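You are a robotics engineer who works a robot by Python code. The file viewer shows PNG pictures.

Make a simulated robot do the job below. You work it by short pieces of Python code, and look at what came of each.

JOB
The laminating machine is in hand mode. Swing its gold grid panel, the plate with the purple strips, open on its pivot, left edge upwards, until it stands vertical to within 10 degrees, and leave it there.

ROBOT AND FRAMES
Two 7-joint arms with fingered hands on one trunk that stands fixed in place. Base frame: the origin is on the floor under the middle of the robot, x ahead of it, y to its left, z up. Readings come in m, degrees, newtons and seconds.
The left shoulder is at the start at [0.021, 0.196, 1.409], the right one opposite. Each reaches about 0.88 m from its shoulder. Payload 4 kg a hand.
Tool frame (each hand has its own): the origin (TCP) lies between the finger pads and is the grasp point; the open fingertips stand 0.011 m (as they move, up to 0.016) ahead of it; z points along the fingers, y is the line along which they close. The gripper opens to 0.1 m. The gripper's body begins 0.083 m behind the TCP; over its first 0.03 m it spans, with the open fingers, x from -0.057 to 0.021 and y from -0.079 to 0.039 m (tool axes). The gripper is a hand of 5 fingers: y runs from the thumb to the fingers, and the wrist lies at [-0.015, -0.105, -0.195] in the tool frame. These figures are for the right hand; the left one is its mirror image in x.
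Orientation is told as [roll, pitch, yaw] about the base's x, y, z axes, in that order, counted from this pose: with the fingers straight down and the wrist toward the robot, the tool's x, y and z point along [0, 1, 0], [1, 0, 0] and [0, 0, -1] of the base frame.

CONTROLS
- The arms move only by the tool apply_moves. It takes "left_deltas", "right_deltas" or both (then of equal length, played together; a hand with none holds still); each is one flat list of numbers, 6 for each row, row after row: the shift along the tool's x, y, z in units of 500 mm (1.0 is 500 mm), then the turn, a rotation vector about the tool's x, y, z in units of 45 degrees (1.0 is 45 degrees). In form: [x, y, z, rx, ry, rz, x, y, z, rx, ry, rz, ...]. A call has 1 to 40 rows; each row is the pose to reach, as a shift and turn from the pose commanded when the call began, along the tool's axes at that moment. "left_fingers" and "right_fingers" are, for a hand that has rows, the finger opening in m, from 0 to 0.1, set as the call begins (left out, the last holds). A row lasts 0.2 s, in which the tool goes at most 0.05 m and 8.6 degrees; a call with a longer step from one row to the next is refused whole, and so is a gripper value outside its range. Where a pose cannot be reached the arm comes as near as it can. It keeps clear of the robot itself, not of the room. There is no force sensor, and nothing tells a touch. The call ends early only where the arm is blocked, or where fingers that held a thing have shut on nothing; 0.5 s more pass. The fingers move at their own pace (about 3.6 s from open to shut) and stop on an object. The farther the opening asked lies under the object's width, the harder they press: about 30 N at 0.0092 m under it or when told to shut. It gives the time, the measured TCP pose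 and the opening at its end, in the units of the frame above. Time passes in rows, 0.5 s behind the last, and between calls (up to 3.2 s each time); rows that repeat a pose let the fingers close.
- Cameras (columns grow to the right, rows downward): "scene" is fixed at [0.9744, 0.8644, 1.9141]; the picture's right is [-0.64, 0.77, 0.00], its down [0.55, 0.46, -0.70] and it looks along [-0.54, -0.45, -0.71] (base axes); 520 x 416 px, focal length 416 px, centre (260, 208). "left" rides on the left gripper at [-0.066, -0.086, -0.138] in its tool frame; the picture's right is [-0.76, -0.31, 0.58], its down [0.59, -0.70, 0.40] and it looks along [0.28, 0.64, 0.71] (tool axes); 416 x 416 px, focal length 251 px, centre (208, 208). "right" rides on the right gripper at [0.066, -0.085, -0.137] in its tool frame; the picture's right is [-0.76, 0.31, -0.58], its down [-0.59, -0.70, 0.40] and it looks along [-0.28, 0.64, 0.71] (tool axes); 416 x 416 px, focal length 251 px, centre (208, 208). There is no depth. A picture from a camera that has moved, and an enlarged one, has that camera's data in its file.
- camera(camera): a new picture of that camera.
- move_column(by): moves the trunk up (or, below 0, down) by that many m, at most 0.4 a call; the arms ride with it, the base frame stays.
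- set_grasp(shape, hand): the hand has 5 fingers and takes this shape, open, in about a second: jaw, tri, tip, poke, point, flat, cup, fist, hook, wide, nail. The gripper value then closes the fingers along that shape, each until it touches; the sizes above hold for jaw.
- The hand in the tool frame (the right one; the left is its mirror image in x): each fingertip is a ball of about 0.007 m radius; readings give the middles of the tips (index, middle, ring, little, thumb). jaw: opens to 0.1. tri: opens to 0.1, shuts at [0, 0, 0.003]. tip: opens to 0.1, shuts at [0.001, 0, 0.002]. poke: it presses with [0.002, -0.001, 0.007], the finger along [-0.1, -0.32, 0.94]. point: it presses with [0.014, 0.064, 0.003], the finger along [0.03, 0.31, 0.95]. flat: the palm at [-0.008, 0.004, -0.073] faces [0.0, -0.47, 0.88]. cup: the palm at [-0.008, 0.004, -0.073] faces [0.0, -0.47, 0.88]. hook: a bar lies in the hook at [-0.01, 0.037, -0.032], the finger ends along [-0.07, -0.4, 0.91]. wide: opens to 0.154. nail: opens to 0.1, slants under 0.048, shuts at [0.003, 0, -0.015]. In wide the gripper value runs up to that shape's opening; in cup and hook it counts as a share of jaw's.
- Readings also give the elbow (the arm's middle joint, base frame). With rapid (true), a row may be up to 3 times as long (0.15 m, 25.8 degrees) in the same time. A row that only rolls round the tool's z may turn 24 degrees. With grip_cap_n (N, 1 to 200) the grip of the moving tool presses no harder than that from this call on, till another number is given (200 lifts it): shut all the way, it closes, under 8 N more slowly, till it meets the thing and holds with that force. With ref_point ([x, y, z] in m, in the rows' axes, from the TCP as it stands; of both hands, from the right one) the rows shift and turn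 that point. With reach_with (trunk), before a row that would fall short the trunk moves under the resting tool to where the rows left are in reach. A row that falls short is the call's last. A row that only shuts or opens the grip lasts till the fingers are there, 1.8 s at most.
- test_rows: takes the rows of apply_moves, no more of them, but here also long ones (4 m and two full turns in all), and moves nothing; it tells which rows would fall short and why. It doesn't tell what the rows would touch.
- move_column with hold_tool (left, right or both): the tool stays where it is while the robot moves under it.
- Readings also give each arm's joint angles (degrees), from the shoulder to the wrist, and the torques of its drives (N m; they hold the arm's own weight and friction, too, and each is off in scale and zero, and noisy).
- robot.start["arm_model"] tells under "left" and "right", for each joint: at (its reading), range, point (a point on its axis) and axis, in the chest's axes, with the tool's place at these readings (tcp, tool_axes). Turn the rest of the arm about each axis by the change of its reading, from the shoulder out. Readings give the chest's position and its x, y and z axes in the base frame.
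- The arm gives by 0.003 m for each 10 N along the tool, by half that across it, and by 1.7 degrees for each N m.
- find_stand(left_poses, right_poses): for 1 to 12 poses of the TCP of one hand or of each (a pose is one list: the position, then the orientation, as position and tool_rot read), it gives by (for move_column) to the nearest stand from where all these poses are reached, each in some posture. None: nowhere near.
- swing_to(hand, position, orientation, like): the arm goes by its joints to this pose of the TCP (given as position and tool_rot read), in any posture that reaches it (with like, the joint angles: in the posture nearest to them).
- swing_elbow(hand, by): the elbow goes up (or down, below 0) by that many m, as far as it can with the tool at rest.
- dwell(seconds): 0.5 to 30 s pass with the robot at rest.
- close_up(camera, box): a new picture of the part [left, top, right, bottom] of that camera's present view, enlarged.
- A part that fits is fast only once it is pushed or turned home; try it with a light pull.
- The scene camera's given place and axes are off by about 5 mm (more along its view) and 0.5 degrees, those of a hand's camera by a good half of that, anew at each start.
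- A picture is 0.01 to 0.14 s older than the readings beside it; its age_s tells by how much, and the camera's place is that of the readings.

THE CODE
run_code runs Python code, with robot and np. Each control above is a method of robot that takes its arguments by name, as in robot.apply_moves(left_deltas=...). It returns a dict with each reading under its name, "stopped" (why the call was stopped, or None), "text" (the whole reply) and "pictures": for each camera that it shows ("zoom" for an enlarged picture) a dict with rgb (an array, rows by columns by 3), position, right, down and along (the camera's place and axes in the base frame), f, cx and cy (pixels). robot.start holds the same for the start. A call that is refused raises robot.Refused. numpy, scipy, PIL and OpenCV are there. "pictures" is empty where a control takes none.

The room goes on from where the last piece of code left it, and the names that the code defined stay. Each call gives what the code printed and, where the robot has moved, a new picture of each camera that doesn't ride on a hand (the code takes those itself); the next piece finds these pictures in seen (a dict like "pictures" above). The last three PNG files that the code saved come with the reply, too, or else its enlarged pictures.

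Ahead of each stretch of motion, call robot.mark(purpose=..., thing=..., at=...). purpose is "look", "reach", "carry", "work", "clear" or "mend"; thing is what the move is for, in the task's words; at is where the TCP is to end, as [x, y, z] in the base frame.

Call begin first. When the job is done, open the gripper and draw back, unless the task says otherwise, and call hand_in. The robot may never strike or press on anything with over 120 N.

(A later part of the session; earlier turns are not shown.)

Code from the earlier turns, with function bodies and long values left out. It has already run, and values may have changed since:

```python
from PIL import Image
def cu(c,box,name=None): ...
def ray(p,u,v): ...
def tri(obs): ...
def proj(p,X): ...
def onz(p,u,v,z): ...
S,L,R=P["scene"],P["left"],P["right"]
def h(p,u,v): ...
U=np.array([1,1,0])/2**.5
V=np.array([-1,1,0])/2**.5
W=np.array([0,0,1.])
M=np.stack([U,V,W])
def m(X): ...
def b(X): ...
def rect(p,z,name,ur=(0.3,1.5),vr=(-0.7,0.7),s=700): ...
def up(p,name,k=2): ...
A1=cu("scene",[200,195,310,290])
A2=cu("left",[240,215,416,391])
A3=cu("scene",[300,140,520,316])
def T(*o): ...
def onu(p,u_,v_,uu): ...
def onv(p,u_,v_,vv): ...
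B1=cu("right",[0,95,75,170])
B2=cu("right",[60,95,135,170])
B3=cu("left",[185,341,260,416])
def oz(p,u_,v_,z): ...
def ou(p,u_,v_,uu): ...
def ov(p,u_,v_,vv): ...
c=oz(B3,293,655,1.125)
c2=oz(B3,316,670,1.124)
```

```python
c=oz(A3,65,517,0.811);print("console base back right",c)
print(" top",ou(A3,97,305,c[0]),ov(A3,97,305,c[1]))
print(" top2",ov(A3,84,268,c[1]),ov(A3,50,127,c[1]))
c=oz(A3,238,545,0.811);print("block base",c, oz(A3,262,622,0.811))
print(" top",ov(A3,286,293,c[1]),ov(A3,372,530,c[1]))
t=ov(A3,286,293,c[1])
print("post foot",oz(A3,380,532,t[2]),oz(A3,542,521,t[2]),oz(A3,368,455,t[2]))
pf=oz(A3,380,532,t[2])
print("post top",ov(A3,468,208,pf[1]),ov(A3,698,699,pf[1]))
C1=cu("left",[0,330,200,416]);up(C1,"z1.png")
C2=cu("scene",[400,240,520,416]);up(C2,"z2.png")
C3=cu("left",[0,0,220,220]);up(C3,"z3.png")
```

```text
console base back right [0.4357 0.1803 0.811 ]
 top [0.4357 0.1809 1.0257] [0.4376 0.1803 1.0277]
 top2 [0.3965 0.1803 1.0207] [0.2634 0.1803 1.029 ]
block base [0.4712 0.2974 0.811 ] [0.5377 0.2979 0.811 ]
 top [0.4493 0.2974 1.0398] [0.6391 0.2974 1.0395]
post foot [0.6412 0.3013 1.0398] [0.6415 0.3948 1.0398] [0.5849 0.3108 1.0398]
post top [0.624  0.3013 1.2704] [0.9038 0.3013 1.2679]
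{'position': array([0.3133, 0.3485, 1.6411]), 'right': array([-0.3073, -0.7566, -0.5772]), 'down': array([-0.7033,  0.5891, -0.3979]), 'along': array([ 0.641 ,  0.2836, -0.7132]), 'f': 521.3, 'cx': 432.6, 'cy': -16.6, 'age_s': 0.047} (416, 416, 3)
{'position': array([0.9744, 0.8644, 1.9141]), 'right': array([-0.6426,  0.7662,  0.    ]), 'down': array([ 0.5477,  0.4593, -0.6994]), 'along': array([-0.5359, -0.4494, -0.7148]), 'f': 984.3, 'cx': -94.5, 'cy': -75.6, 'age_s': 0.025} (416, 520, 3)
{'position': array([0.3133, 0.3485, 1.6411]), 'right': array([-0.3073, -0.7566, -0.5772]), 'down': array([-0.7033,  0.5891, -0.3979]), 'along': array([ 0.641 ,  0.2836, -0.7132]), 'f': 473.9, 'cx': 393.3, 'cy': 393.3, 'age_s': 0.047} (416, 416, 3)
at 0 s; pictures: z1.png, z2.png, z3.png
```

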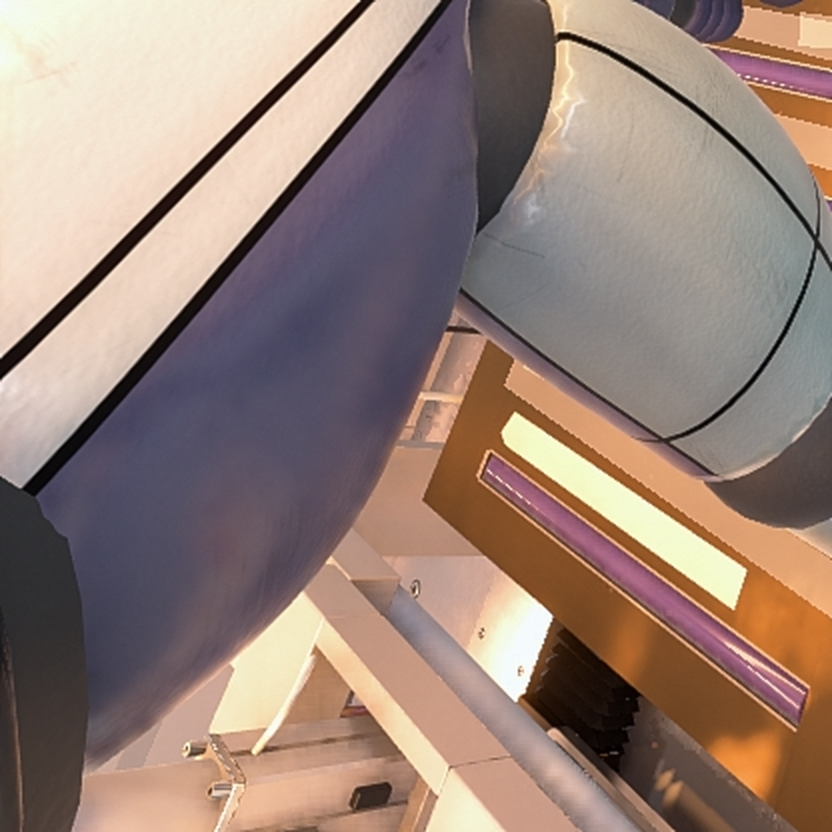

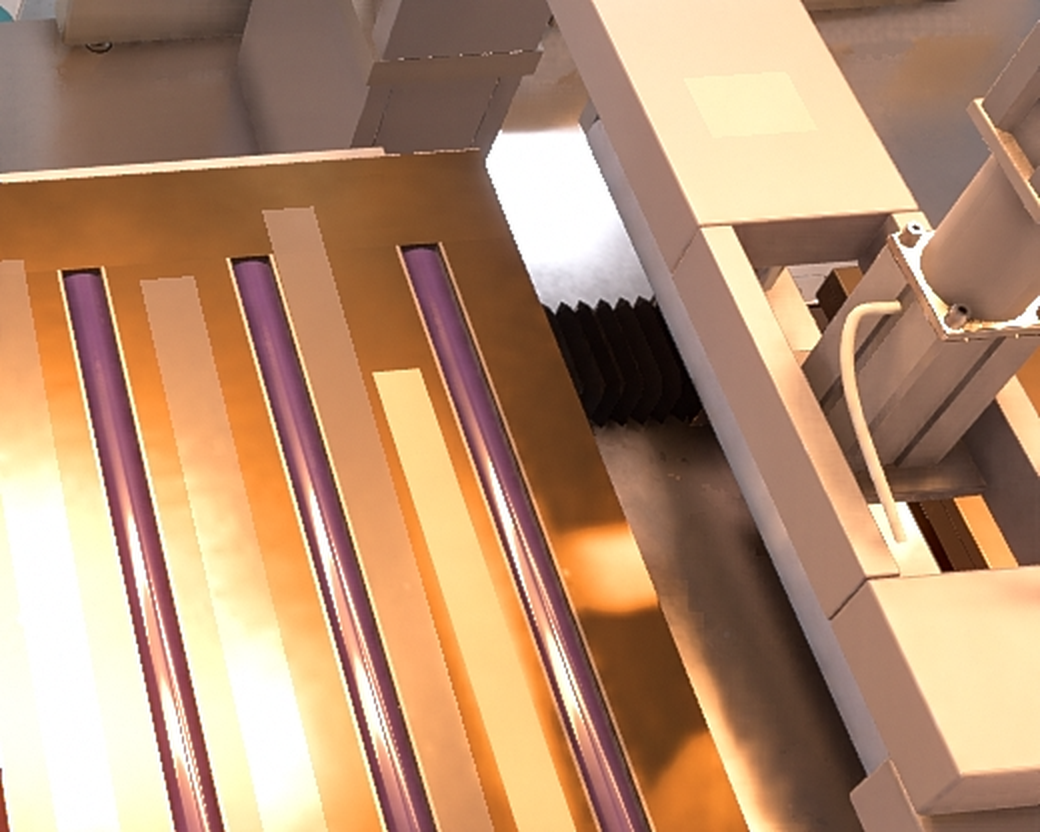

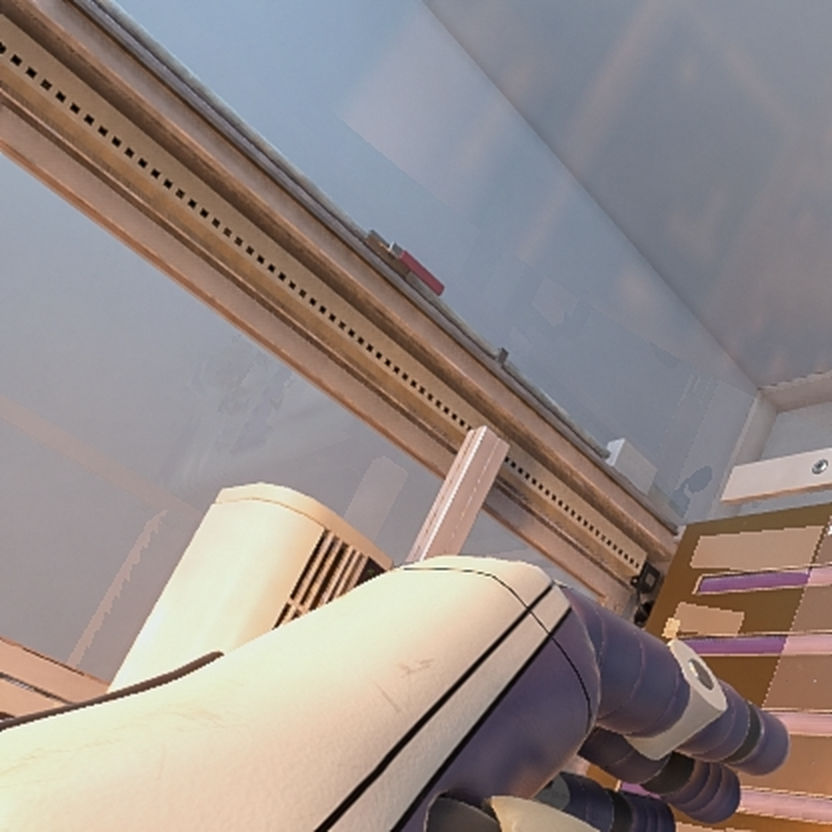

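```python
from scipy.spatial.transform import Rotation as Ro, Slerp
R0=np.array([[0,1,0],[1,0,0],[0,0,-1.]]).T
def rot2R(r): return Ro.from_euler("xyz",r,degrees=True).as_matrix()@R0
def R2rot(Rm): return Ro.from_matrix(Rm@R0.T).as_euler("xyz",degrees=True)
AM=robot.start["arm_model"]["left"]
chest=np.array(robot.start["chest position"]);CA=np.array(robot.start["chest axes"]).T
def fk(q):
    Rm=np.eye(3);t=np.zeros(3);pts=[];axs=[]
    for i in range(7):
        p=np.array(AM["point"][i]);a=np.array(AM["axis"][i]);a=a/np.linalg.norm(a)
        pts.append(chest+CA@(Rm@p+t));axs.append(CA@Rm@a)
        Ri=Ro.from_rotvec(a*np.radians(q[i]-AM["at"][i])).as_matrix()
        t=t+Rm@(p-Ri@p);Rm=Rm@Ri
    return chest+CA@(Rm@np.array(AM["tcp"])+t),CA@Rm@np.array(AM["tool_axes"]).T,np.array(pts),np.array(axs)
q0=np.array(robot.start["left_joint angles"])
p,Rm,pts,axs=fk(q0);print(p,R2rot(Rm));print((M@pts.T).T)
print("wrist pts in tool",(Rm.T@(pts[4:]-p).T).T)
def rows(p0,Rc,poses):
    out=[]
    for p,Rm in poses:
        out+=list(Rc.T@(p-p0)/0.5)+list(Ro.from_matrix(Rc.T@Rm).as_rotvec(degrees=True)/45)
    return [float(x) for x in out]
AX=np.array([0,-0.042,1.073])
def Rg(yaw=0,pitch=0):
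    Rm=np.stack([-V,-W,U],1)
    return Ro.from_rotvec(W*np.radians(yaw)).as_matrix()@Ro.from_rotvec(V*np.radians(pitch)).as_matrix()@Rm
def arc(p,Rm,a):
    Q=Ro.from_rotvec(U*np.radians(a)).as_matrix();c=b(AX)
    return c+Q@(p-c),Q@Rm
pL=np.array(robot.start["left_position"]);RL=rot2R(robot.start["left_tool_rot"])
g=b([0.785,0.18,1.115]);pre=b([0.70,0.18,1.115])
for yaw in [0,15]:
    poses=[(pre,Rg(yaw)),(g,Rg(yaw))]+[arc(g,Rg(yaw),a) for a in (30,60,90)]
    r=robot.test_rows(left_deltas=rows(pL,RL,poses));print(r)
```

```text
[0.3972 0.4151 1.5043] [0.0325 0.0164 0.0924]
[[0.103  0.0743 1.409 ]
 [0.1532 0.1245 1.409 ]
 [0.2195 0.196  1.4421]
 [0.3882 0.3419 1.5363]
 [0.4424 0.2746 1.5975]
 [0.5104 0.0973 1.6993]
 [0.5339 0.0741 1.6553]]
wrist pts in tool [[ 0.0925 -0.2784 -0.093 ]
 [ 0.0149 -0.1052 -0.1949]
 [ 0.015  -0.0721 -0.151 ]]
{'stopped': None, 'text': 'every row is in reach\nleft fingertips at the last pose, as now bent (base frame): [[0.574, 0.535, 1.301], [0.575, 0.539, 1.284], [0.572, 0.537, 1.267], [0.56, 0.519, 1.252], [0.656, 0.458, 1.295]]', 'every row is in reach': '', 'left fingertips at the last pose, as now bent (base frame)': [[0.574, 0.535, 1.301], [0.575, 0.539, 1.284], [0.572, 0.537, 1.267], [0.56, 0.519, 1.252], [0.656, 0.458, 1.295]], 'pictures': {}}
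{'stopped': None, 'text': 'left hand would fall short: row 5 (row 5: joint 7 at its end (1 is at the shoulder); short by 0.081 m and 25.0 degrees; another posture of the arm reaches the last pose; with reach_with the robot looks for a place from which the rows are in reach)\nleft fingertips at the last pose, as now bent (base frame): [[0.573, 0.534, 1.301], [0.577, 0.541, 1.286], [0.577, 0.542, 1.268], [0.569, 0.527, 1.248], [0.656, 0.458, 1.296]]', 'left hand would fall short': 'row 5 (row 5: joint 7 at its end (1 is at the shoulder); short by 0.081 m and 25.0 degrees; another posture of the arm reaches the last pose; with reach_with the robot looks for a place from which the rows are in reach)', 'left fingertips at the last pose, as now bent (base frame)': [[0.573, 0.534, 1.301], [0.577, 0.541, 1.286], [0.577, 0.542, 1.268], [0.569, 0.527, 1.248], [0.656, 0.458, 1.296]], 'pictures': {}}
at 0 s; pictures: scene
```

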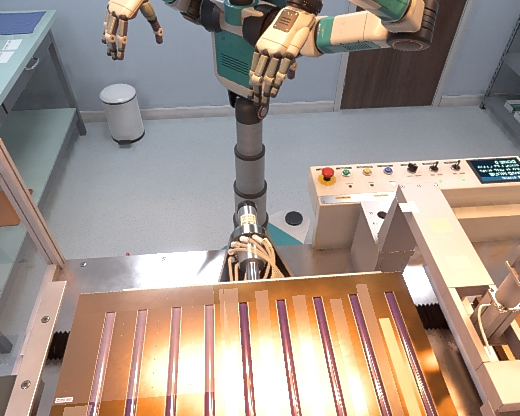

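```python
lim=np.array(AM["range"])
def jac(q):
    p,Rm,pts,axs=fk(q)
    return np.vstack([np.cross(axs,p-pts).T,axs.T])
def ik(q,pt,Rt,it=30,lam=0.01):
    q=np.array(q,float)
    for _ in range(it):
        p,Rm,pts,axs=fk(q)
        e=np.r_[pt-p,Ro.from_matrix(Rt@Rm.T).as_rotvec()]
        if np.linalg.norm(e)<1e-4:break
        J=np.vstack([np.cross(axs,p-pts).T,axs.T])
        q+=np.degrees(J.T@np.linalg.solve(J@J.T+lam**2*np.eye(6),e))
    return q,np.linalg.norm(e)
def interp(a,b_,n):
    s=Slerp([0,1],Ro.from_matrix([a[1],b_[1]]))
    return [(a[0]+(b_[0]-a[0])*t,s(t).as_matrix()) for t in np.linspace(0,1,n+1)[1:]]
def sim(q,poses,every=2):
    out=[]
    for i,(pt,Rt) in enumerate(poses):
        q,e=ik(q,pt,Rt);pts=fk(q)[2];out.append(q)
        if every and (i%every==every-1 or i==len(poses)-1): print(i,np.round(q),"elb",m(pts[3]).round(2),"wr",m(pts[5]).round(2),"tcp",m(pt).round(2),round(e,3))
    return out
path=interp((pL,RL),(pre,Rg()),20)+interp((pre,Rg()),(g,Rg()),4)+[arc(g,Rg(),a) for a in np.arange(5,91,5)]
Q=sim(q0,path)
def manifold(q,pt,Rt):
    res=[]
    for sg in (1,-1):
        qq=q.copy();prev=None
        for k in range(40):
            n=np.linalg.svd(jac(qq))[2][-1]
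            if prev is None: n=n*sg
            elif n@prev<0:n=-n
            prev=n;qq,e=ik(qq+n*6,pt,Rt)
            if k%4==3: res.append((sg*(k+1),qq.copy()))
    for k,qq in sorted(res,key=lambda x:x[0]):
        print(k,np.round(qq),m(fk(qq)[2][3]).round(2),((qq>lim[:,0])&(qq<lim[:,1])).all())
print("pre");manifold(Q[19],*path[19])
print("grasp");manifold(Q[23],*path[23])
print("end");manifold(Q[-1],*path[-1])
print("right tcp",m(robot.start["right_position"]),"elbow",m(robot.start["right_elbow"]),"wrist",m(chest+np.array(robot.start["arm_model"]["right"]["point"][5])))
```

```text
1 [  5. 107.  27. 105. 101. -85.   8.] elb [0.4  0.34 1.52] wr [0.52 0.09 1.67] tcp [0.59 0.03 1.47] 0.0
3 [  5. 104.  24. 108.  96. -87.  -5.] elb [0.4  0.34 1.5 ] wr [0.53 0.08 1.63] tcp [0.6  0.04 1.43] 0.0
5 [  5. 100.  20. 111.  88. -88. -17.] elb [0.41 0.35 1.48] wr [0.53 0.08 1.59] tcp [0.61 0.06 1.39] 0.0
7 [  7.  93.  16. 116.  78. -92. -29.] elb [0.41 0.35 1.44] wr [0.53 0.07 1.55] tcp [0.63 0.08 1.35] 0.0
9 [   6.   80.   18.  120.   64. -100.  -45.] elb [0.42 0.34 1.36] wr [0.52 0.07 1.5 ] tcp [0.64 0.1  1.31] 0.0
11 [  -5.   72.   24.  123.   51. -100.  -62.] elb [0.4  0.34 1.32] wr [0.52 0.08 1.45] tcp [0.65 0.11 1.27] 0.0
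13 [-16.  67.  29. 125.  40. -94. -77.] elb [0.37 0.36 1.28] wr [0.51 0.09 1.39] tcp [0.66 0.13 1.23] 0.0
15 [-27.  63.  31. 124.  30. -84. -90.] elb [0.34 0.37 1.27] wr [0.51 0.11 1.33] tcp [0.68 0.15 1.19] 0.0
17 [ -36.   60.   30.  122.   21.  -72. -101.] elb [0.32 0.39 1.26] wr [0.5  0.13 1.28] tcp [0.69 0.16 1.15] 0.0
19 [ -42.   58.   28.  116.   12.  -58. -109.] elb [0.3  0.4  1.27] wr [0.51 0.16 1.22] tcp [0.7  0.18 1.12] 0.0
21 [ -37.   64.   23.  108.   15.  -54. -109.] elb [0.33 0.39 1.28] wr [0.55 0.16 1.22] tcp [0.74 0.18 1.12] 0.0
23 [ -28.   69.   15.   98.   19.  -50. -108.] elb [0.36 0.37 1.29] wr [0.59 0.16 1.22] tcp [0.78 0.18 1.12] 0.0
25 [ -27.   76.   13.  102.   20.  -60. -110.] elb [0.38 0.37 1.33] wr [0.59 0.14 1.25] tcp [0.78 0.17 1.15] 0.0
27 [ -12.   84.   -4.  104.   22.  -69. -111.] elb [0.41 0.35 1.37] wr [0.59 0.1  1.28] tcp [0.78 0.15 1.19] 0.0
29 [   8.   76.  -14.  104.   17.  -83. -128.] elb [0.42 0.33 1.32] wr [0.59 0.06 1.3 ] tcp [0.78 0.13 1.22] 0.0
31 [  22.   70.  -22.  103.    9.  -93. -141.] elb [0.43 0.3  1.3 ] wr [0.59 0.02 1.32] tcp [0.78 0.1  1.25] 0.0
33 [  33.   64.  -29.  101.    1. -101. -152.] elb [0.44 0.26 1.28] wr [ 0.59 -0.02  1.33] tcp [0.78 0.07 1.27] 0.0
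35 [  42.   58.  -37.   97.   -7. -106. -162.] elb [0.46 0.22 1.28] wr [ 0.59 -0.07  1.33] tcp [0.78 0.03 1.29] 0.0
37 [  48.   53.  -44.   92.  -15. -109. -170.] elb [0.47 0.18 1.28] wr [ 0.59 -0.11  1.32] tcp [ 0.78 -0.01  1.3 ] 0.0
39 [  54.   47.  -51.   85.  -21. -110. -178.] elb [0.47 0.14 1.28] wr [ 0.59 -0.15  1.3 ] tcp [ 0.78 -0.04  1.3 ] 0.0
41 [  57.   42.  -57.   77.  -26. -110. -183.] elb [0.47 0.11 1.28] wr [ 0.59 -0.19  1.28] tcp [ 0.78 -0.08  1.3 ] 0.0
pre
-40 [  76.   -6.  113.  116.  -10.  -67. -271.] [ 0.38 -0.11  1.31] False
-36 [  63.  -10.  102.  116.   -8.  -69. -255.] [ 0.35 -0.11  1.25] False
-32 [  49.  -11.   90.  116.   -5.  -71. -240.] [ 0.31 -0.08  1.18] False
-28 [  35.  -10.   78.  116.   -2.  -72. -225.] [ 0.28 -0.04  1.13] False
-24 [  22.   -5.   66.  116.    1.  -72. -209.] [0.25 0.02 1.09] False
-20 [  10.    2.   56.  116.    4.  -71. -193.] [0.23 0.1  1.07] False
-16 [  -1.   11.   47.  116.    7.  -70. -177.] [0.22 0.18 1.08] False
-12 [ -12.   22.   39.  116.   10.  -67. -160.] [0.23 0.26 1.1 ] True
-8 [ -22.   33.   33.  116.   11.  -64. -143.] [0.24 0.32 1.14] True
-4 [ -31.   46.   29.  116.   12.  -61. -126.] [0.27 0.37 1.2 ] True
4 [-56.  69.  32. 116.  10. -56. -93.] [0.33 0.41 1.33] True
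8 [-73.  76.  42. 116.   9. -54. -82.] [0.35 0.4  1.37] False
12 [-91.  79.  56. 116.   8. -53. -76.] [0.37 0.39 1.39] False
16 [-109.   81.   71.  116.    7.  -53.  -71.] [0.38 0.39 1.41] False
20 [-127.   81.   87.  116.    7.  -52.  -67.] [0.38 0.38 1.42] False
24 [-144.   81.  102.  116.    6.  -52.  -64.] [0.39 0.37 1.43] False
28 [-162.   80.  118.  116.    5.  -52.  -59.] [0.4  0.36 1.44] False
32 [-180.   78.  132.  116.    4.  -51.  -54.] [0.41 0.35 1.46] False
36 [-198.   72.  145.  116.    2.  -51.  -44.] [0.42 0.32 1.48] False
40 [-213.   64.  151.  116.   -1.  -51.  -30.] [0.44 0.28 1.51] False
grasp
-40 [  79.    3.  112.   98.  -17.  -56. -269.] [ 0.42 -0.08  1.33] False
-36 [  67.   -1.  100.   98.  -15.  -59. -253.] [ 0.39 -0.08  1.27] False
-32 [  54.   -2.   88.   98.  -11.  -63. -238.] [ 0.36 -0.06  1.21] False
-28 [  41.    0.   75.   98.   -7.  -65. -223.] [ 0.34 -0.02  1.16] False
-24 [  29.    5.   64.   98.   -2.  -66. -207.] [0.32 0.04 1.12] False
-20 [  18.   12.   53.   98.    3.  -66. -191.] [0.3  0.11 1.1 ] False
-16 [   7.   21.   43.   98.    8.  -65. -175.] [0.3  0.18 1.1 ] False
-12 [  -2.   32.   34.   98.   12.  -62. -159.] [0.3  0.25 1.13] True
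-8 [ -11.   44.   26.   98.   16.  -59. -143.] [0.31 0.31 1.17] True
-4 [ -19.   56.   20.   98.   18.  -54. -126.] [0.33 0.35 1.23] True
4 [-40.  80.  15.  98.  18. -46. -92.] [0.39 0.37 1.35] True
8 [-57.  86.  27.  98.  17. -44. -84.] [0.4  0.36 1.38] True
12 [-75.  87.  43.  98.  16. -43. -81.] [0.4  0.36 1.39] False
16 [-92.  88.  60.  98.  16. -43. -80.] [0.41 0.36 1.39] False
20 [-109.   88.   76.   98.   16.  -43.  -79.] [0.41 0.36 1.4 ] False
24 [-127.   88.   93.   98.   16.  -43.  -78.] [0.41 0.36 1.4 ] False
28 [-144.   88.  110.   98.   16.  -43.  -77.] [0.41 0.35 1.4 ] False
32 [-161.   88.  126.   98.   15.  -42.  -76.] [0.41 0.35 1.4 ] False
36 [-179.   87.  143.   98.   15.  -42.  -74.] [0.41 0.35 1.41] False
40 [-196.   85.  158.   98.   14.  -41.  -70.] [0.42 0.34 1.42] False
end
-40 [  70.  -27.   78.   77. -165.  -33. -176.] [ 0.27 -0.18  1.3 ] False
-36 [  63.  -25.   67.   77. -148.  -36. -187.] [ 0.27 -0.17  1.27] False
-32 [  56.  -22.   55.   77. -132.  -41. -196.] [ 0.28 -0.15  1.24] False
-28 [  50.  -17.   42.   77. -117.  -48. -203.] [ 0.29 -0.12  1.21] False
-24 [  44.   -9.   29.   77. -103.  -57. -207.] [ 0.31 -0.09  1.18] False
-20 [  41.   -0.   15.   77.  -89.  -68. -209.] [ 0.33 -0.04  1.17] False
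-16 [  39.   10.    2.   77.  -77.  -79. -207.] [0.36 0.   1.16] False
-12 [  40.   20.  -12.   77.  -64.  -89. -204.] [0.4  0.04 1.18] False
-8 [  44.   29.  -27.   77.  -51.  -98. -198.] [0.43 0.07 1.21] False
-4 [  50.   37.  -42.   77.  -39. -105. -191.] [0.45 0.09 1.24] False
4 [  67.   45.  -74.   77.  -14. -113. -175.] [0.48 0.11 1.31] False
8 [  77.   46.  -90.   77.   -2. -114. -167.] [0.49 0.11 1.35] True
12 [  86.   45. -106.   77.   10. -113. -159.] [0.5  0.1  1.38] True
16 [  96.   42. -122.   77.   22. -111. -151.] [0.49 0.08 1.42] True
20 [ 104.   37. -138.   77.   35. -107. -143.] [0.49 0.06 1.45] True
24 [ 109.   30. -153.   77.   48. -100. -136.] [0.47 0.03 1.48] False
28 [ 113.   21. -167.   77.   61.  -92. -130.] [ 0.45 -0.01  1.51] False
32 [ 114.   11. -181.   77.   73.  -82. -125.] [ 0.42 -0.06  1.52] False
36 [ 113.    0. -195.   77.   86.  -71. -123.] [ 0.39 -0.1   1.51] False
40 [ 109.   -9. -208.   77.   99.  -60. -124.] [ 0.36 -0.14  1.49] False
right tcp [ 0.363  -0.2678  1.4919] elbow [ 0.0208 -0.3773  1.6226] wrist [ 0.2763 -0.202   1.6882]
at 0 s; pictures: none, as the robot has not moved
```

```python
for vv in (0.17,):
  for yaw in (0,-10):
    for pitch in (0,-10,-18):
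        g=b([0.79,vv,1.117]);Rr=Rg(yaw,pitch);pre=g-0.08*U
        path=interp((pL,RL),(pre,Rr),20)+interp((pre,Rr),(g,Rr),2)+[arc(g,Rr,a) for a in np.arange(7.5,121,7.5)]
        Q=sim(q0,path,0)
        r=robot.test_rows(left_deltas=rows(pL,RL,path))
        print(vv,yaw,pitch,"grasp",np.round(Q[21]),m(fk(Q[21])[2][3]).round(2),m(fk(Q[21])[2][5]).round(2),"end",np.round(Q[33]),r["text"][:130].replace("\n"," | "))
D1=cu("scene",[90,0,190,80]);up(D1,"z1.png")
D2=cu("scene",[220,0,450,130]);up(D2,"z2.png")
```

```text
0.17 0 0 grasp [ -25.   71.   10.   98.   19.  -50. -106.] [0.37 0.37 1.3 ] [0.6  0.15 1.22] end [  58.   41.  -58.   75.  -26. -109. -182.] every row is in reach | left fingertips at the last pose, as now bent (base frame): [[0.657, 0.459, 1.268], [0.652, 0.469, 1.254], [
0.17 0 -10 grasp [-25.  71.   4.  97.  -1. -47. -89.] [0.37 0.37 1.3 ] [0.58 0.15 1.19] end [  50.   46.  -51.   85.  -28. -100. -184.] every row is in reach | left fingertips at the last pose, as now bent (base frame): [[0.664, 0.466, 1.267], [0.66, 0.475, 1.253], [0
0.17 0 -18 grasp [ -5.  83. -32.  95. -16. -52. -59.] [0.41 0.35 1.35] [0.57 0.15 1.16] end [  47.   51.  -50.   91.  -26.  -94. -184.] every row is in reach | left fingertips at the last pose, as now bent (base frame): [[0.671, 0.47, 1.266], [0.667, 0.479, 1.252], [0
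0.17 -10 0 grasp [ -31.   66.   21.   97.   27.  -41. -125.] [0.35 0.38 1.28] [0.6  0.19 1.22] end [ -66.  155.   19.   77.   61.  -90. -141.] every row is in reach | left fingertips at the last pose, as now bent (base frame): [[0.658, 0.46, 1.267], [0.651, 0.468, 1.253], [0
0.17 -10 -10 grasp [ -32.   64.   17.   96.    4.  -34. -106.] [0.34 0.38 1.27] [0.58 0.19 1.19] end [ -63.  146.   23.   87.   46.  -89. -140.] every row is in reach | left fingertips at the last pose, as now bent (base frame): [[0.664, 0.467, 1.266], [0.658, 0.475, 1.251], [
0.17 -10 -18 grasp [-30.  63.  12.  94. -17. -32. -88.] [0.34 0.38 1.26] [0.57 0.19 1.16] end [ -62.  139.   26.   93.   35.  -86. -141.] every row is in reach | left fingertips at the last pose, as now bent (base frame): [[0.67, 0.471, 1.264], [0.664, 0.479, 1.249], [0
{'position': array([0.9744, 0.8644, 1.9141]), 'right': array([-0.6426,  0.7662,  0.    ]), 'down': array([ 0.5477,  0.4593, -0.6994]), 'along': array([-0.5359, -0.4494, -0.7148]), 'f': 2165.5, 'cx': 884.0, 'cy': 1081.6, 'age_s': 0.025} (416, 520, 3)
{'position': array([0.9744, 0.8644, 1.9141]), 'right': array([-0.6426,  0.7662,  0.    ]), 'down': array([ 0.5477,  0.4593, -0.6994]), 'along': array([-0.5359, -0.4494, -0.7148]), 'f': 941.5, 'cx': 90.4, 'cy': 470.3, 'age_s': 0.025} (416, 520, 3)
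at 0 s; pictures: scene, z1.png, z2.png
```

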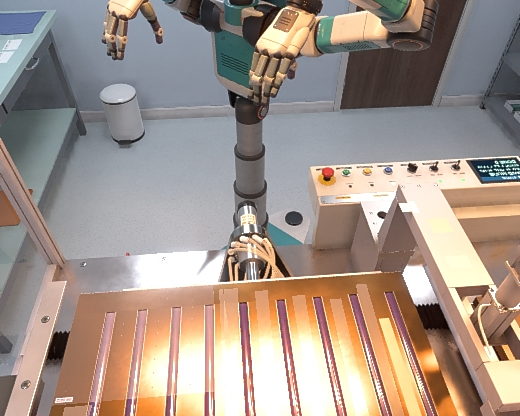

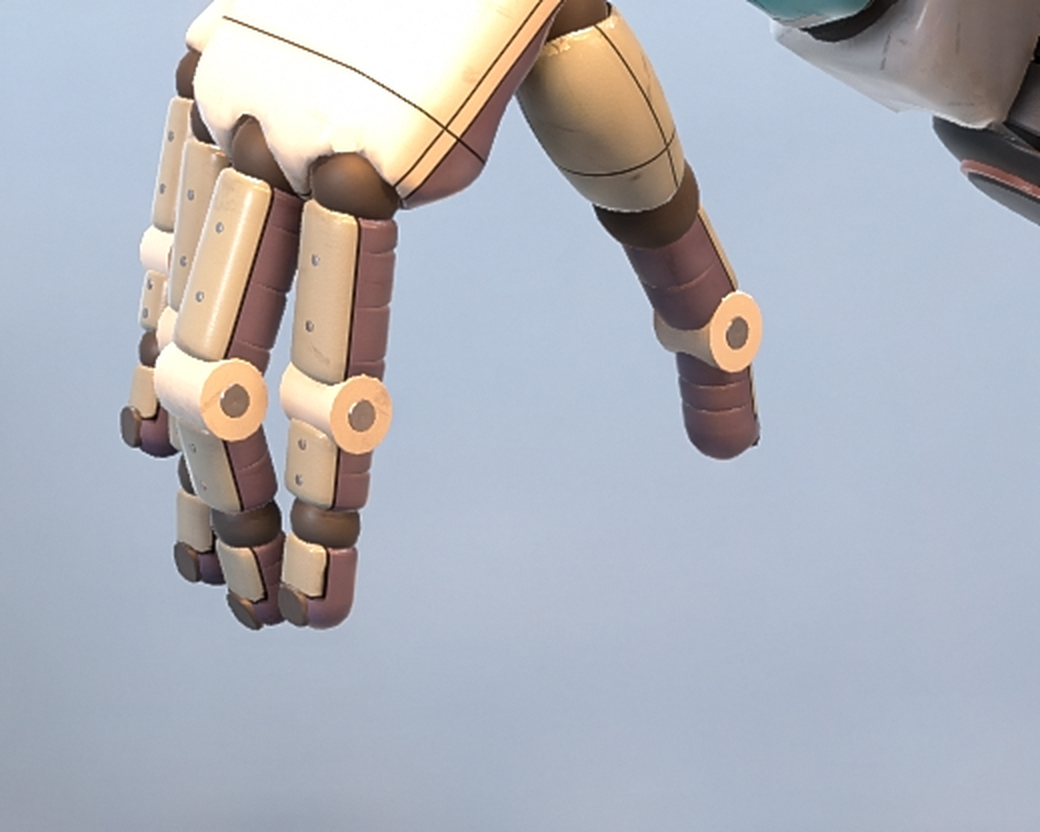

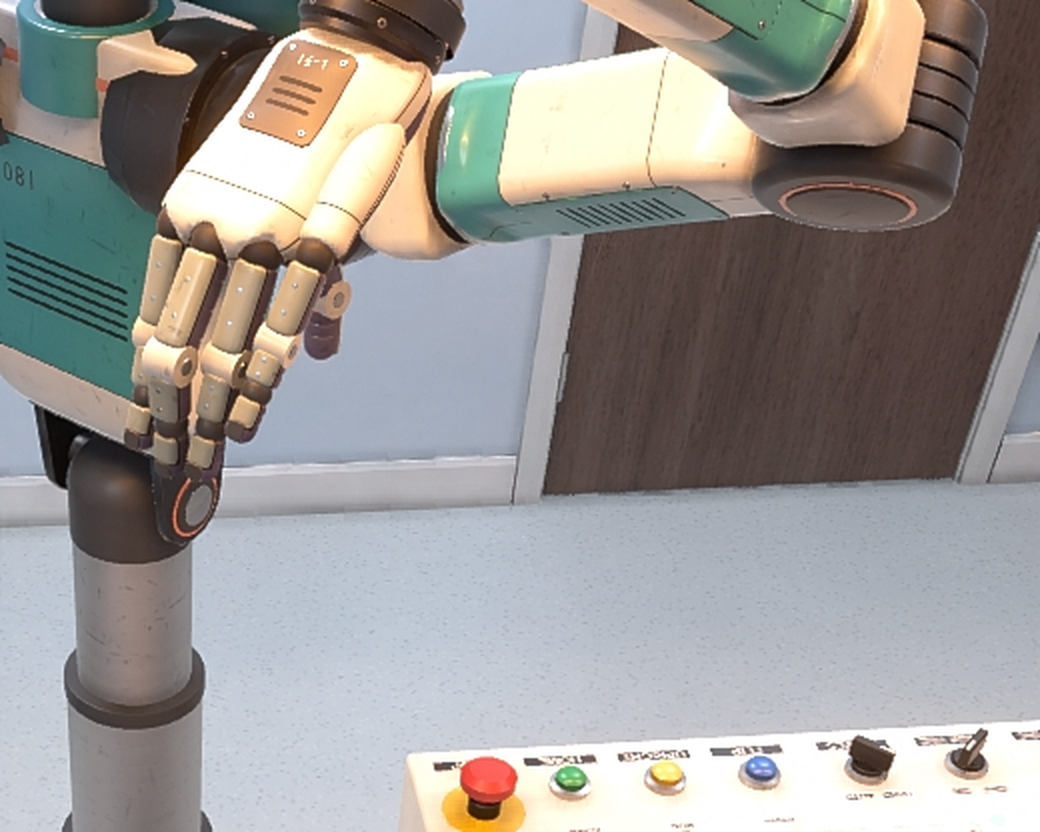

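```python
def ease(n,a=0.22):
    t=(np.arange(n)+0.5)/n; v=np.minimum(1,np.minimum(t,1-t)/a); s=np.cumsum(v); return s/s[-1]
Rr=Rg(0,-10); pre=b([0.70,0.175,1.113])
sl=Slerp([0,1],Ro.from_matrix([RL,Rr]))
ctrl=b([0.62,0.14,1.19])
path=[((1-t)**2*pL+2*t*(1-t)*ctrl+t*t*pre,sl(min(t,1)).as_matrix()) for t in ease(26)]
tips=np.array(robot.start["left_fingertips"])
Q=sim(q0,path,0)
for (p_,R_),q in list(zip(path,Q))[1::2]:
    tp=(M@(p_[:,None]+R_@tips.T)).T; pts=fk(q)[2]
    print(m(p_).round(2),"tips",tp.min(0).round(2),tp.max(0).round(2),"cam",m(p_+R_@np.array([-0.066,-0.086,-0.138])).round(2),"elb",m(pts[3]).round(2),np.round(q))
g=b([0.79,0.175,1.117])
print(robot.test_rows(left_deltas=rows(pL,RL,path+[(g,Rr)]+[arc(g,Rr,a) for a in np.arange(8,105,8)]))["text"][:200])
```

```text
[0.58 0.01 1.49] tips [ 0.54 -0.03  1.49] [0.64 0.06 1.51] cam [0.47 0.03 1.63] elb [0.39 0.34 1.53] [  7. 108.  28. 103. 104. -84.  19.]
[0.58 0.03 1.46] tips [ 0.55 -0.02  1.46] [0.65 0.07 1.48] cam [0.47 0.04 1.6 ] elb [0.4  0.35 1.51] [  8. 105.  26. 107. 100. -86.  13.]
[0.59 0.05 1.41] tips [ 0.56 -0.    1.4 ] [0.65 0.1  1.44] cam [0.47 0.05 1.54] elb [0.41 0.35 1.47] [  9.  98.  22. 112.  91. -90.   3.]
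[0.6  0.07 1.36] tips [0.58 0.02 1.34] [0.65 0.12 1.38] cam [0.47 0.07 1.48] elb [0.42 0.35 1.41] [ 11.  88.  19. 117.  79. -97.  -9.]
[0.61 0.09 1.31] tips [0.6  0.04 1.29] [0.65 0.14 1.34] cam [0.47 0.09 1.42] elb [0.42 0.34 1.35] [   6.   77.   22.  122.   65. -104.  -25.]
[0.62 0.11 1.27] tips [0.61 0.05 1.23] [0.66 0.16 1.3 ] cam [0.48 0.11 1.36] elb [0.4  0.34 1.31] [  -4.   71.   26.  126.   53. -103.  -40.]
[0.64 0.12 1.23] tips [0.63 0.06 1.19] [0.66 0.17 1.27] cam [0.48 0.14 1.32] elb [0.38 0.36 1.29] [-15.  67.  28. 128.  41. -97. -53.]
[0.65 0.14 1.2 ] tips [0.65 0.07 1.15] [0.67 0.17 1.24] cam [0.49 0.16 1.27] elb [0.36 0.37 1.28] [-25.  65.  28. 128.  30. -89. -64.]
[0.66 0.15 1.17] tips [0.66 0.09 1.11] [0.68 0.18 1.22] cam [0.5  0.18 1.24] elb [0.34 0.38 1.28] [-33.  64.  26. 126.  19. -80. -72.]
[0.68 0.16 1.14] tips [0.67 0.1  1.09] [0.69 0.18 1.2 ] cam [0.52 0.21 1.21] elb [0.33 0.4  1.28] [-40.  64.  24. 123.   9. -70. -79.]
[0.69 0.17 1.12] tips [0.68 0.12 1.07] [0.7  0.18 1.18] cam [0.53 0.23 1.19] elb [0.32 0.4  1.29] [-45.  65.  22. 119.  -1. -62. -83.]
[0.7  0.17 1.12] tips [0.69 0.13 1.06] [0.71 0.18 1.17] cam [0.55 0.24 1.18] elb [0.32 0.4  1.3 ] [-47.  65.  21. 116.  -6. -57. -84.]
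[0.7  0.17 1.11] tips [0.69 0.13 1.06] [0.71 0.18 1.17] cam [0.55 0.24 1.17] elb [0.32 0.4  1.3 ] [-47.  65.  20. 115.  -8. -56. -85.]
every row is in reach
left fingertips at the last pose, as now bent (base frame): [[0.624, 0.505, 1.292], [0.624, 0.512, 1.276], [0.617, 0.513, 1.26], [0.6, 0.5, 1.245], [0.688, 0.418, 1.259]]
at 0 s; pictures: scene
```

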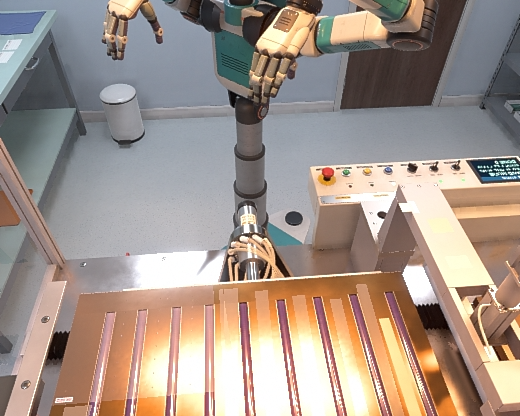

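```python
gx,e=T(h(C1,447,767),h(C2,866,580));print("gantry edge",gx,e)
assert gx[1]>0.285
def show(r):
    print("stopped",r["stopped"],"clock",r["clock"]);print("tcp",m(r["left_position"]),r["left_tool_rot"],"open",r["left_opening"]);print("q",r["left_joint angles"],"tq",r["left_joint torques"]);print("elbow",m(r["left_elbow"]),"chest",r["chest position"]);print("tips",r["left_fingertips"])
cur=(pL,RL)
def go(path,**kw):
    global cur
    r=robot.apply_moves(left_deltas=rows(*cur,path),**kw);cur=path[-1];show(r);return r
robot.mark(purpose="reach",thing="gold grid panel, near edge left of the pivot",at=[float(x) for x in g])
r=go(path,left_fingers=0.068)
print(r["text"])
L1=robot.camera(camera="left")["pictures"]["left"];up(L1,"z1.png")
S1=cu("scene",[240,130,490,330]);up(S1,"z2.png")
```

```text
gantry edge [1.0035 0.3659 1.1672] [0.0047, 0.0047]
stopped None clock 5.8
tcp [0.6988 0.1761 1.1133] [-179.1, 80.0, 45.9] open 0.0653
q [-48.4, 65.1, 20.9, 115.4, -8.5, -56.0, -85.0] tq [4.44, 12.75, 9.95, 2.14, -1.14, -0.12, 0.08]
elbow [0.3206 0.4049 1.2999] chest [0.0008, 0.0004, 1.4089]
tips [[-0.0061, 0.0412, 0.0026], [0.011, 0.0415, 0.0045], [0.0272, 0.0417, 0.0008], [0.0435, 0.0419, -0.0148], [0.0002, -0.0413, 0.0029]]
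clock: 5.8
left_position: [0.3696, 0.6186, 1.1133]
left_tool_rot: [-179.1, 80.0, 45.9]
left_opening: 0.0653
left_shape: jaw
left_fingertips: [[-0.0061, 0.0412, 0.0026], [0.011, 0.0415, 0.0045], [0.0272, 0.0417, 0.0008], [0.0435, 0.0419, -0.0148], [0.0002, -0.0413, 0.0029]]
left_joint angles: [-48.4, 65.1, 20.9, 115.4, -8.5, -56.0, -85.0]
left_joint torques: [4.44, 12.75, 9.95, 2.14, -1.14, -0.12, 0.08]
left_elbow: [-0.0596, 0.513, 1.2999]
right_position: [0.4462, 0.0669, 1.4921]
right_tool_rot: [0.0, 0.0, -0.1]
right_opening: 0.1
right_shape: jaw
right_fingertips: [[0.0066, 0.0549, 0.0003], [-0.011, 0.0568, 0.0041], [-0.0279, 0.057, 0.0005], [-0.0432, 0.053, -0.0212], [-0.0001, -0.0585, 0.0032]]
right_joint angles: [129.4, 14.9, -87.8, 95.1, -87.6, 92.6, -99.6]
right_joint torques: [14.59, 2.14, 4.18, -5.9, -0.78, -0.11, -0.02]
right_elbow: [0.2815, -0.2521, 1.6226]
left joints allow a turn about the tool's z of: [130.0, -340.0]
trunk travel left (down, up): [-0.606, 0.141]
chest position: [0.0008, 0.0004, 1.4089]
chest axes: [[1.0, -0.0001, -0.0047], [0.0001, 1.0, -0.0002], [0.0047, 0.0002, 1.0]]
{'position': array([0.9744, 0.8644, 1.9141]), 'right': array([-0.6426,  0.7662,  0.    ]), 'down': array([ 0.5477,  0.4593, -0.6994]), 'along': array([-0.5359, -0.4494, -0.7148]), 'f': 866.2, 'cx': 41.6, 'cy': 162.2, 'age_s': 0.047} (416, 520, 3)
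at 6 s; pictures: scene, z1.png, z2.png
```

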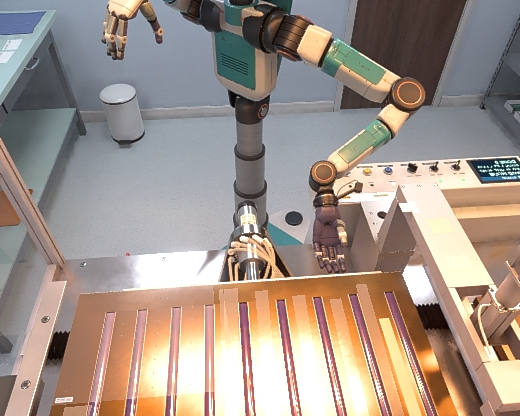

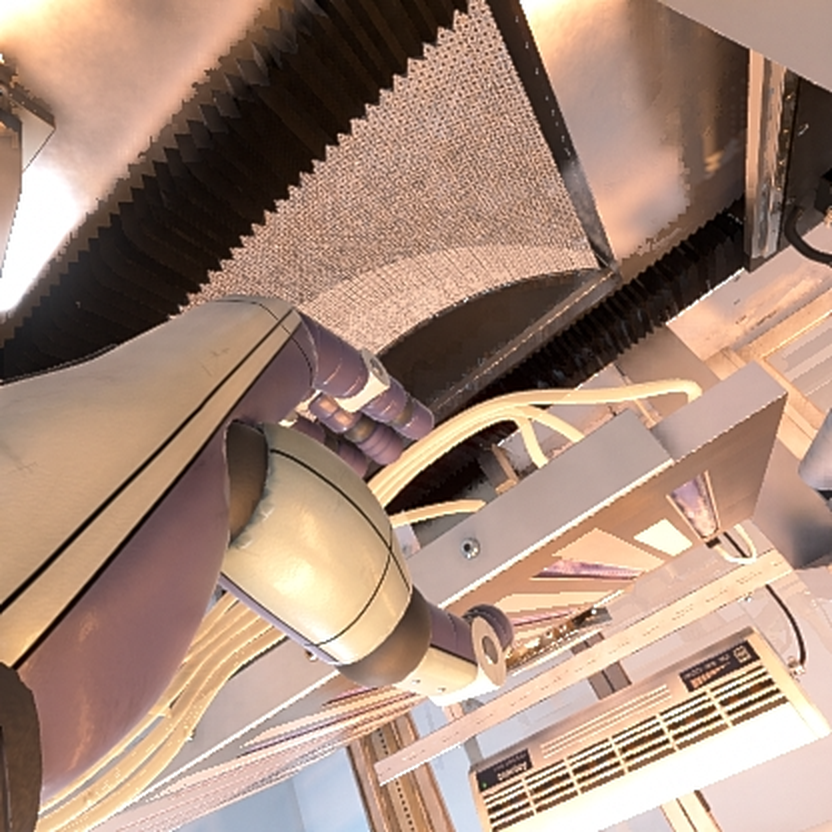

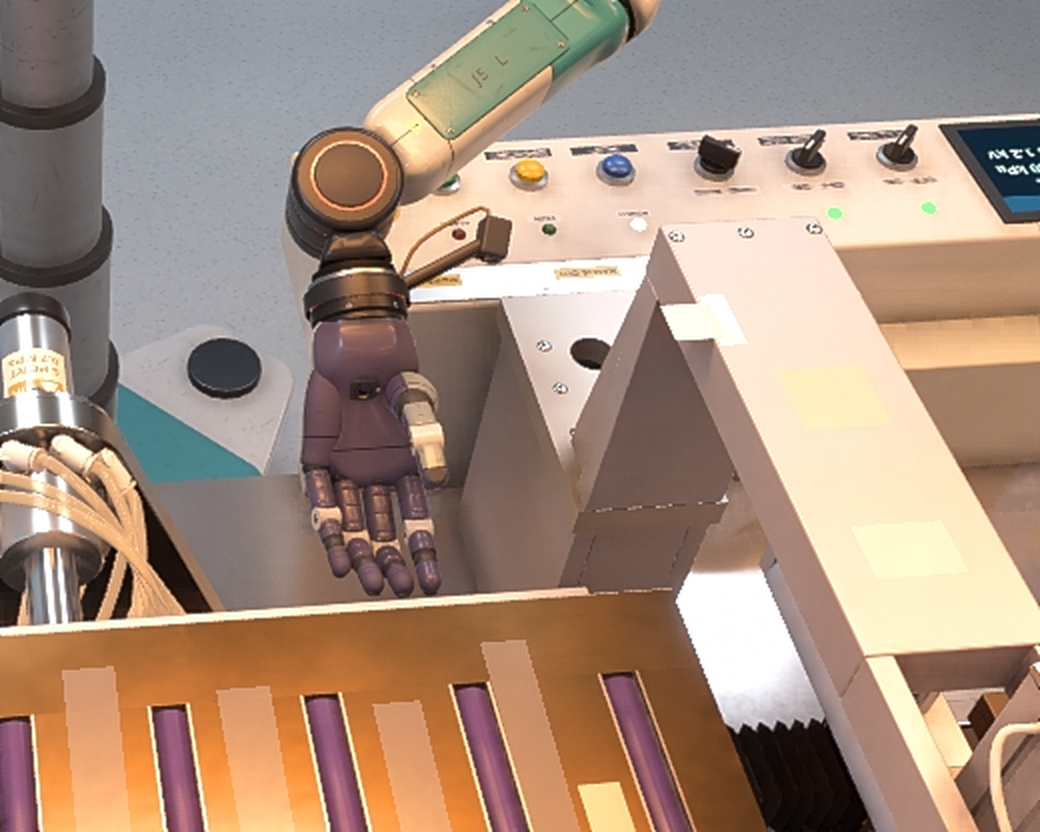

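```python
print("rail top corner",T(h(L1,668,458),h(B3,316,670)))
print("rail bottom corner",T(h(L1,629,409),h(B3,396,650)))
print("plate corner",T(h(L1,786,391),h(S1,671,590)))
print("rail top corner s",T(h(L1,668,458),h(S1,586,588)))
for q in [(695,392),(680,386),(600,396),(520,400),(450,428),(390,480),(580,438),(540,462),(480,506),(400,520),(230,620),(170,690)]:
    print(q,[ou(L1,*q,uu)[1:].round(3) for uu in (0.74,0.76,0.78,0.80,0.82)])
print("right side")
for q in [(0,335),(0,395),(300,362),(300,395),(560,392)]:
    print(q,[(lambda x:np.array([-0.084-x[1],x[2]]).round(3))(ou(B1,*q,uu)) for uu in (0.74,0.76,0.78,0.80,0.82)])
for q in [(45,385),(45,410),(130,345)]:
    print(q,[ou(A2,*q,uu)[1:].round(3) for uu in (0.72,0.74,0.76,0.78,0.80)])
E1=cu("left",[170,160,400,350]);up(E1,"z1.png")
```

```text
rail top corner (array([0.7551, 0.2494, 1.1265]), [0.0023, 0.0023])
rail bottom corner (array([0.7541, 0.2493, 1.1022]), [0.0029, 0.0029])
plate corner (array([0.7651, 0.2971, 1.1268]), [0.0016, 0.0016])
rail top corner s (array([0.7597, 0.2506, 1.126 ]), [0.0012, 0.0012])
(695, 392) [array([0.272, 1.117]), array([0.275, 1.111]), array([0.278, 1.105]), array([0.281, 1.099]), array([0.284, 1.093])]
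(680, 386) [array([0.27 , 1.112]), array([0.272, 1.105]), array([0.275, 1.099]), array([0.278, 1.093]), array([0.281, 1.086])]
(600, 396) [array([0.246, 1.098]), array([0.246, 1.09 ]), array([0.247, 1.082]), array([0.247, 1.074]), array([0.248, 1.066])]
(520, 400) [array([0.22 , 1.079]), array([0.218, 1.069]), array([0.215, 1.059]), array([0.213, 1.049]), array([0.211, 1.039])]
(450, 428) [array([0.187, 1.069]), array([0.182, 1.058]), array([0.176, 1.047]), array([0.17 , 1.036]), array([0.164, 1.026])]
(390, 480) [array([0.149, 1.072]), array([0.14 , 1.061]), array([0.13 , 1.051]), array([0.121, 1.04 ]), array([0.111, 1.03 ])]
(580, 438) [array([0.231, 1.107]), array([0.229, 1.1  ]), array([0.228, 1.093]), array([0.227, 1.086]), array([0.226, 1.079])]
(540, 462) [array([0.213, 1.106]), array([0.21 , 1.099]), array([0.206, 1.092]), array([0.203, 1.085]), array([0.2  , 1.078])]
(480, 506) [array([0.182, 1.107]), array([0.176, 1.1  ]), array([0.169, 1.093]), array([0.163, 1.086]), array([0.157, 1.079])]
(400, 520) [array([0.146, 1.091]), array([0.136, 1.083]), array([0.126, 1.074]), array([0.116, 1.065]), array([0.106, 1.057])]
(230, 620) [array([0.032, 1.081]), array([0.01 , 1.072]), array([-0.012,  1.062]), array([-0.034,  1.053]), array([-0.056,  1.043])]
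(170, 690) [array([-0.022,  1.094]), array([-0.049,  1.086]), array([-0.077,  1.077]), array([-0.104,  1.069]), array([-0.132,  1.061])]
right side
(0, 335) [array([0.105, 1.123]), array([0.106, 1.097]), array([0.108, 1.072]), array([0.109, 1.046]), array([0.11, 1.02])]
(0, 395) [array([0.105, 1.107]), array([0.106, 1.08 ]), array([0.107, 1.053]), array([0.109, 1.026]), array([0.11, 1.  ])]
(300, 362) [array([0.147, 1.125]), array([0.15 , 1.099]), array([0.154, 1.073]), array([0.157, 1.047]), array([0.161, 1.021])]
(300, 395) [array([0.147, 1.115]), array([0.151, 1.089]), array([0.154, 1.063]), array([0.158, 1.036]), array([0.161, 1.01 ])]
(560, 392) [array([0.187, 1.124]), array([0.193, 1.098]), array([0.198, 1.072]), array([0.204, 1.047]), array([0.21 , 1.021])]
(45, 385) [array([0.033, 1.163]), array([0.034, 1.125]), array([0.035, 1.088]), array([0.036, 1.05 ]), array([0.036, 1.012])]
(45, 410) [array([0.043, 1.157]), array([0.045, 1.119]), array([0.046, 1.081]), array([0.048, 1.042]), array([0.049, 1.004])]
(130, 345) [array([0.004, 1.093]), array([0.003, 1.05 ]), array([0.001, 1.006]), array([-0.   ,  0.963]), array([-0.002,  0.919])]
{'position': array([0.2163, 0.5584, 1.1736]), 'right': array([-0.1711,  0.8985,  0.4041]), 'down': array([ 0.6108, -0.2251,  0.7591]), 'along': array([ 0.7731,  0.3768, -0.5104]), 'f': 453.3, 'cx': 68.7, 'cy': 123.0, 'age_s': 0.036} (416, 416, 3)
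at 6 s; pictures: z1.png
```

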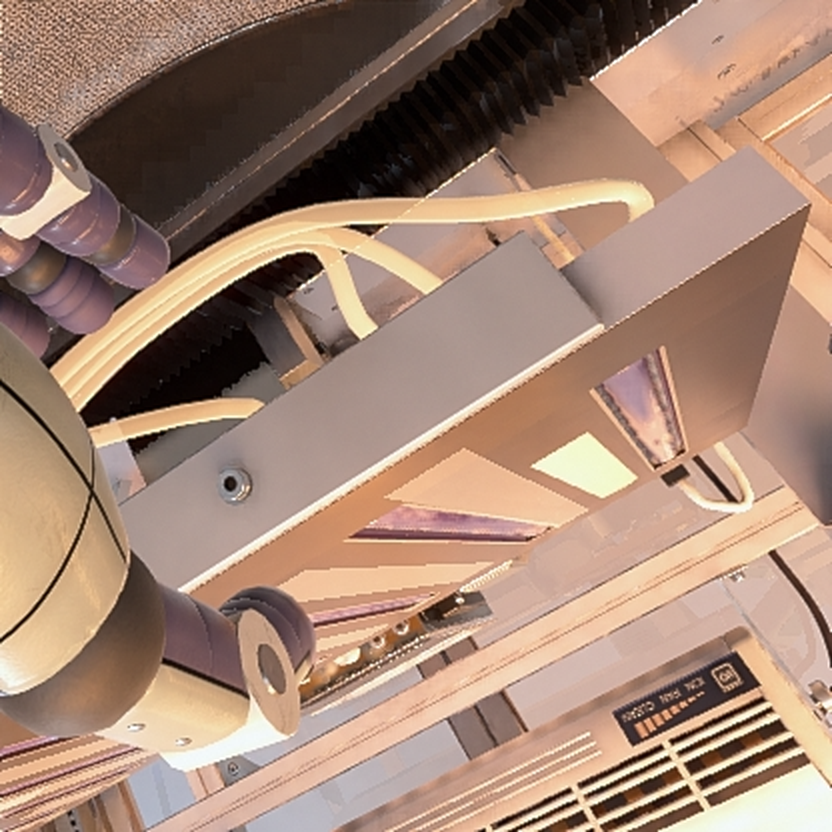

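```python
AX=np.array([0,-0.042,1.075])
g=b([0.779,0.178,1.116])
robot.mark(purpose="reach",thing="gold grid panel, near edge left of the pivot",at=[float(x) for x in g])
path=[(cur[0]+(g-cur[0])*t,Rr) for t in ease(6,0.3)]
r=go(path,left_fingers=0.052)
assert r["stopped"] is None and np.linalg.norm(np.array(r["left_position"])-g)<0.004
r_free=r
r=go([(g,Rr)]*2,left_fingers=0.0)
r_grip=r
L2=robot.camera(camera="left")["pictures"]["left"];up(L2,"z1.png")
S2=cu("scene",[260,190,420,320]);up(S2,"z2.png")
```

```text
stopped None clock 7.6
tcp [0.7771 0.1805 1.1162] [-179.4, 80.0, 45.7] open 0.0527
q [-34.6, 74.0, 9.4, 100.2, -2.5, -47.9, -82.8] tq [7.5, 17.53, 12.03, 1.82, -0.89, -0.35, -0.01]
elbow [0.368  0.3796 1.3187] chest [0.0006, 0.0003, 1.4089]
tips [[-0.006, 0.0328, 0.0036], [0.0115, 0.0331, 0.0033], [0.027, 0.0336, 0.0015], [0.0432, 0.0356, -0.0135], [-0.0001, -0.0333, 0.0022]]
stopped None clock 10.3
tcp [0.7784 0.1812 1.1153] [-176.4, 79.3, 48.7] open 0.012
q [-33.9, 73.7, 8.6, 100.0, -3.8, -48.3, -82.6] tq [8.87, 16.97, 12.69, 2.32, -0.94, -0.42, 0.32]
elbow [0.3689 0.3792 1.3194] chest [0.0013, 0.0009, 1.4089]
tips [[-0.0042, 0.0106, 0.0019], [0.0112, 0.0089, 0.003], [0.0263, 0.0079, 0.001], [0.0431, 0.0143, -0.0107], [-0.0003, -0.0168, 0.0034]]
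{'position': array([0.9744, 0.8644, 1.9141]), 'right': array([-0.6426,  0.7662,  0.    ]), 'down': array([ 0.5477,  0.4593, -0.6994]), 'along': array([-0.5359, -0.4494, -0.7148]), 'f': 1332.6, 'cx': 4.0, 'cy': 57.6, 'age_s': 0.043} (416, 520, 3)
at 10 s; pictures: scene, z1.png, z2.png
```

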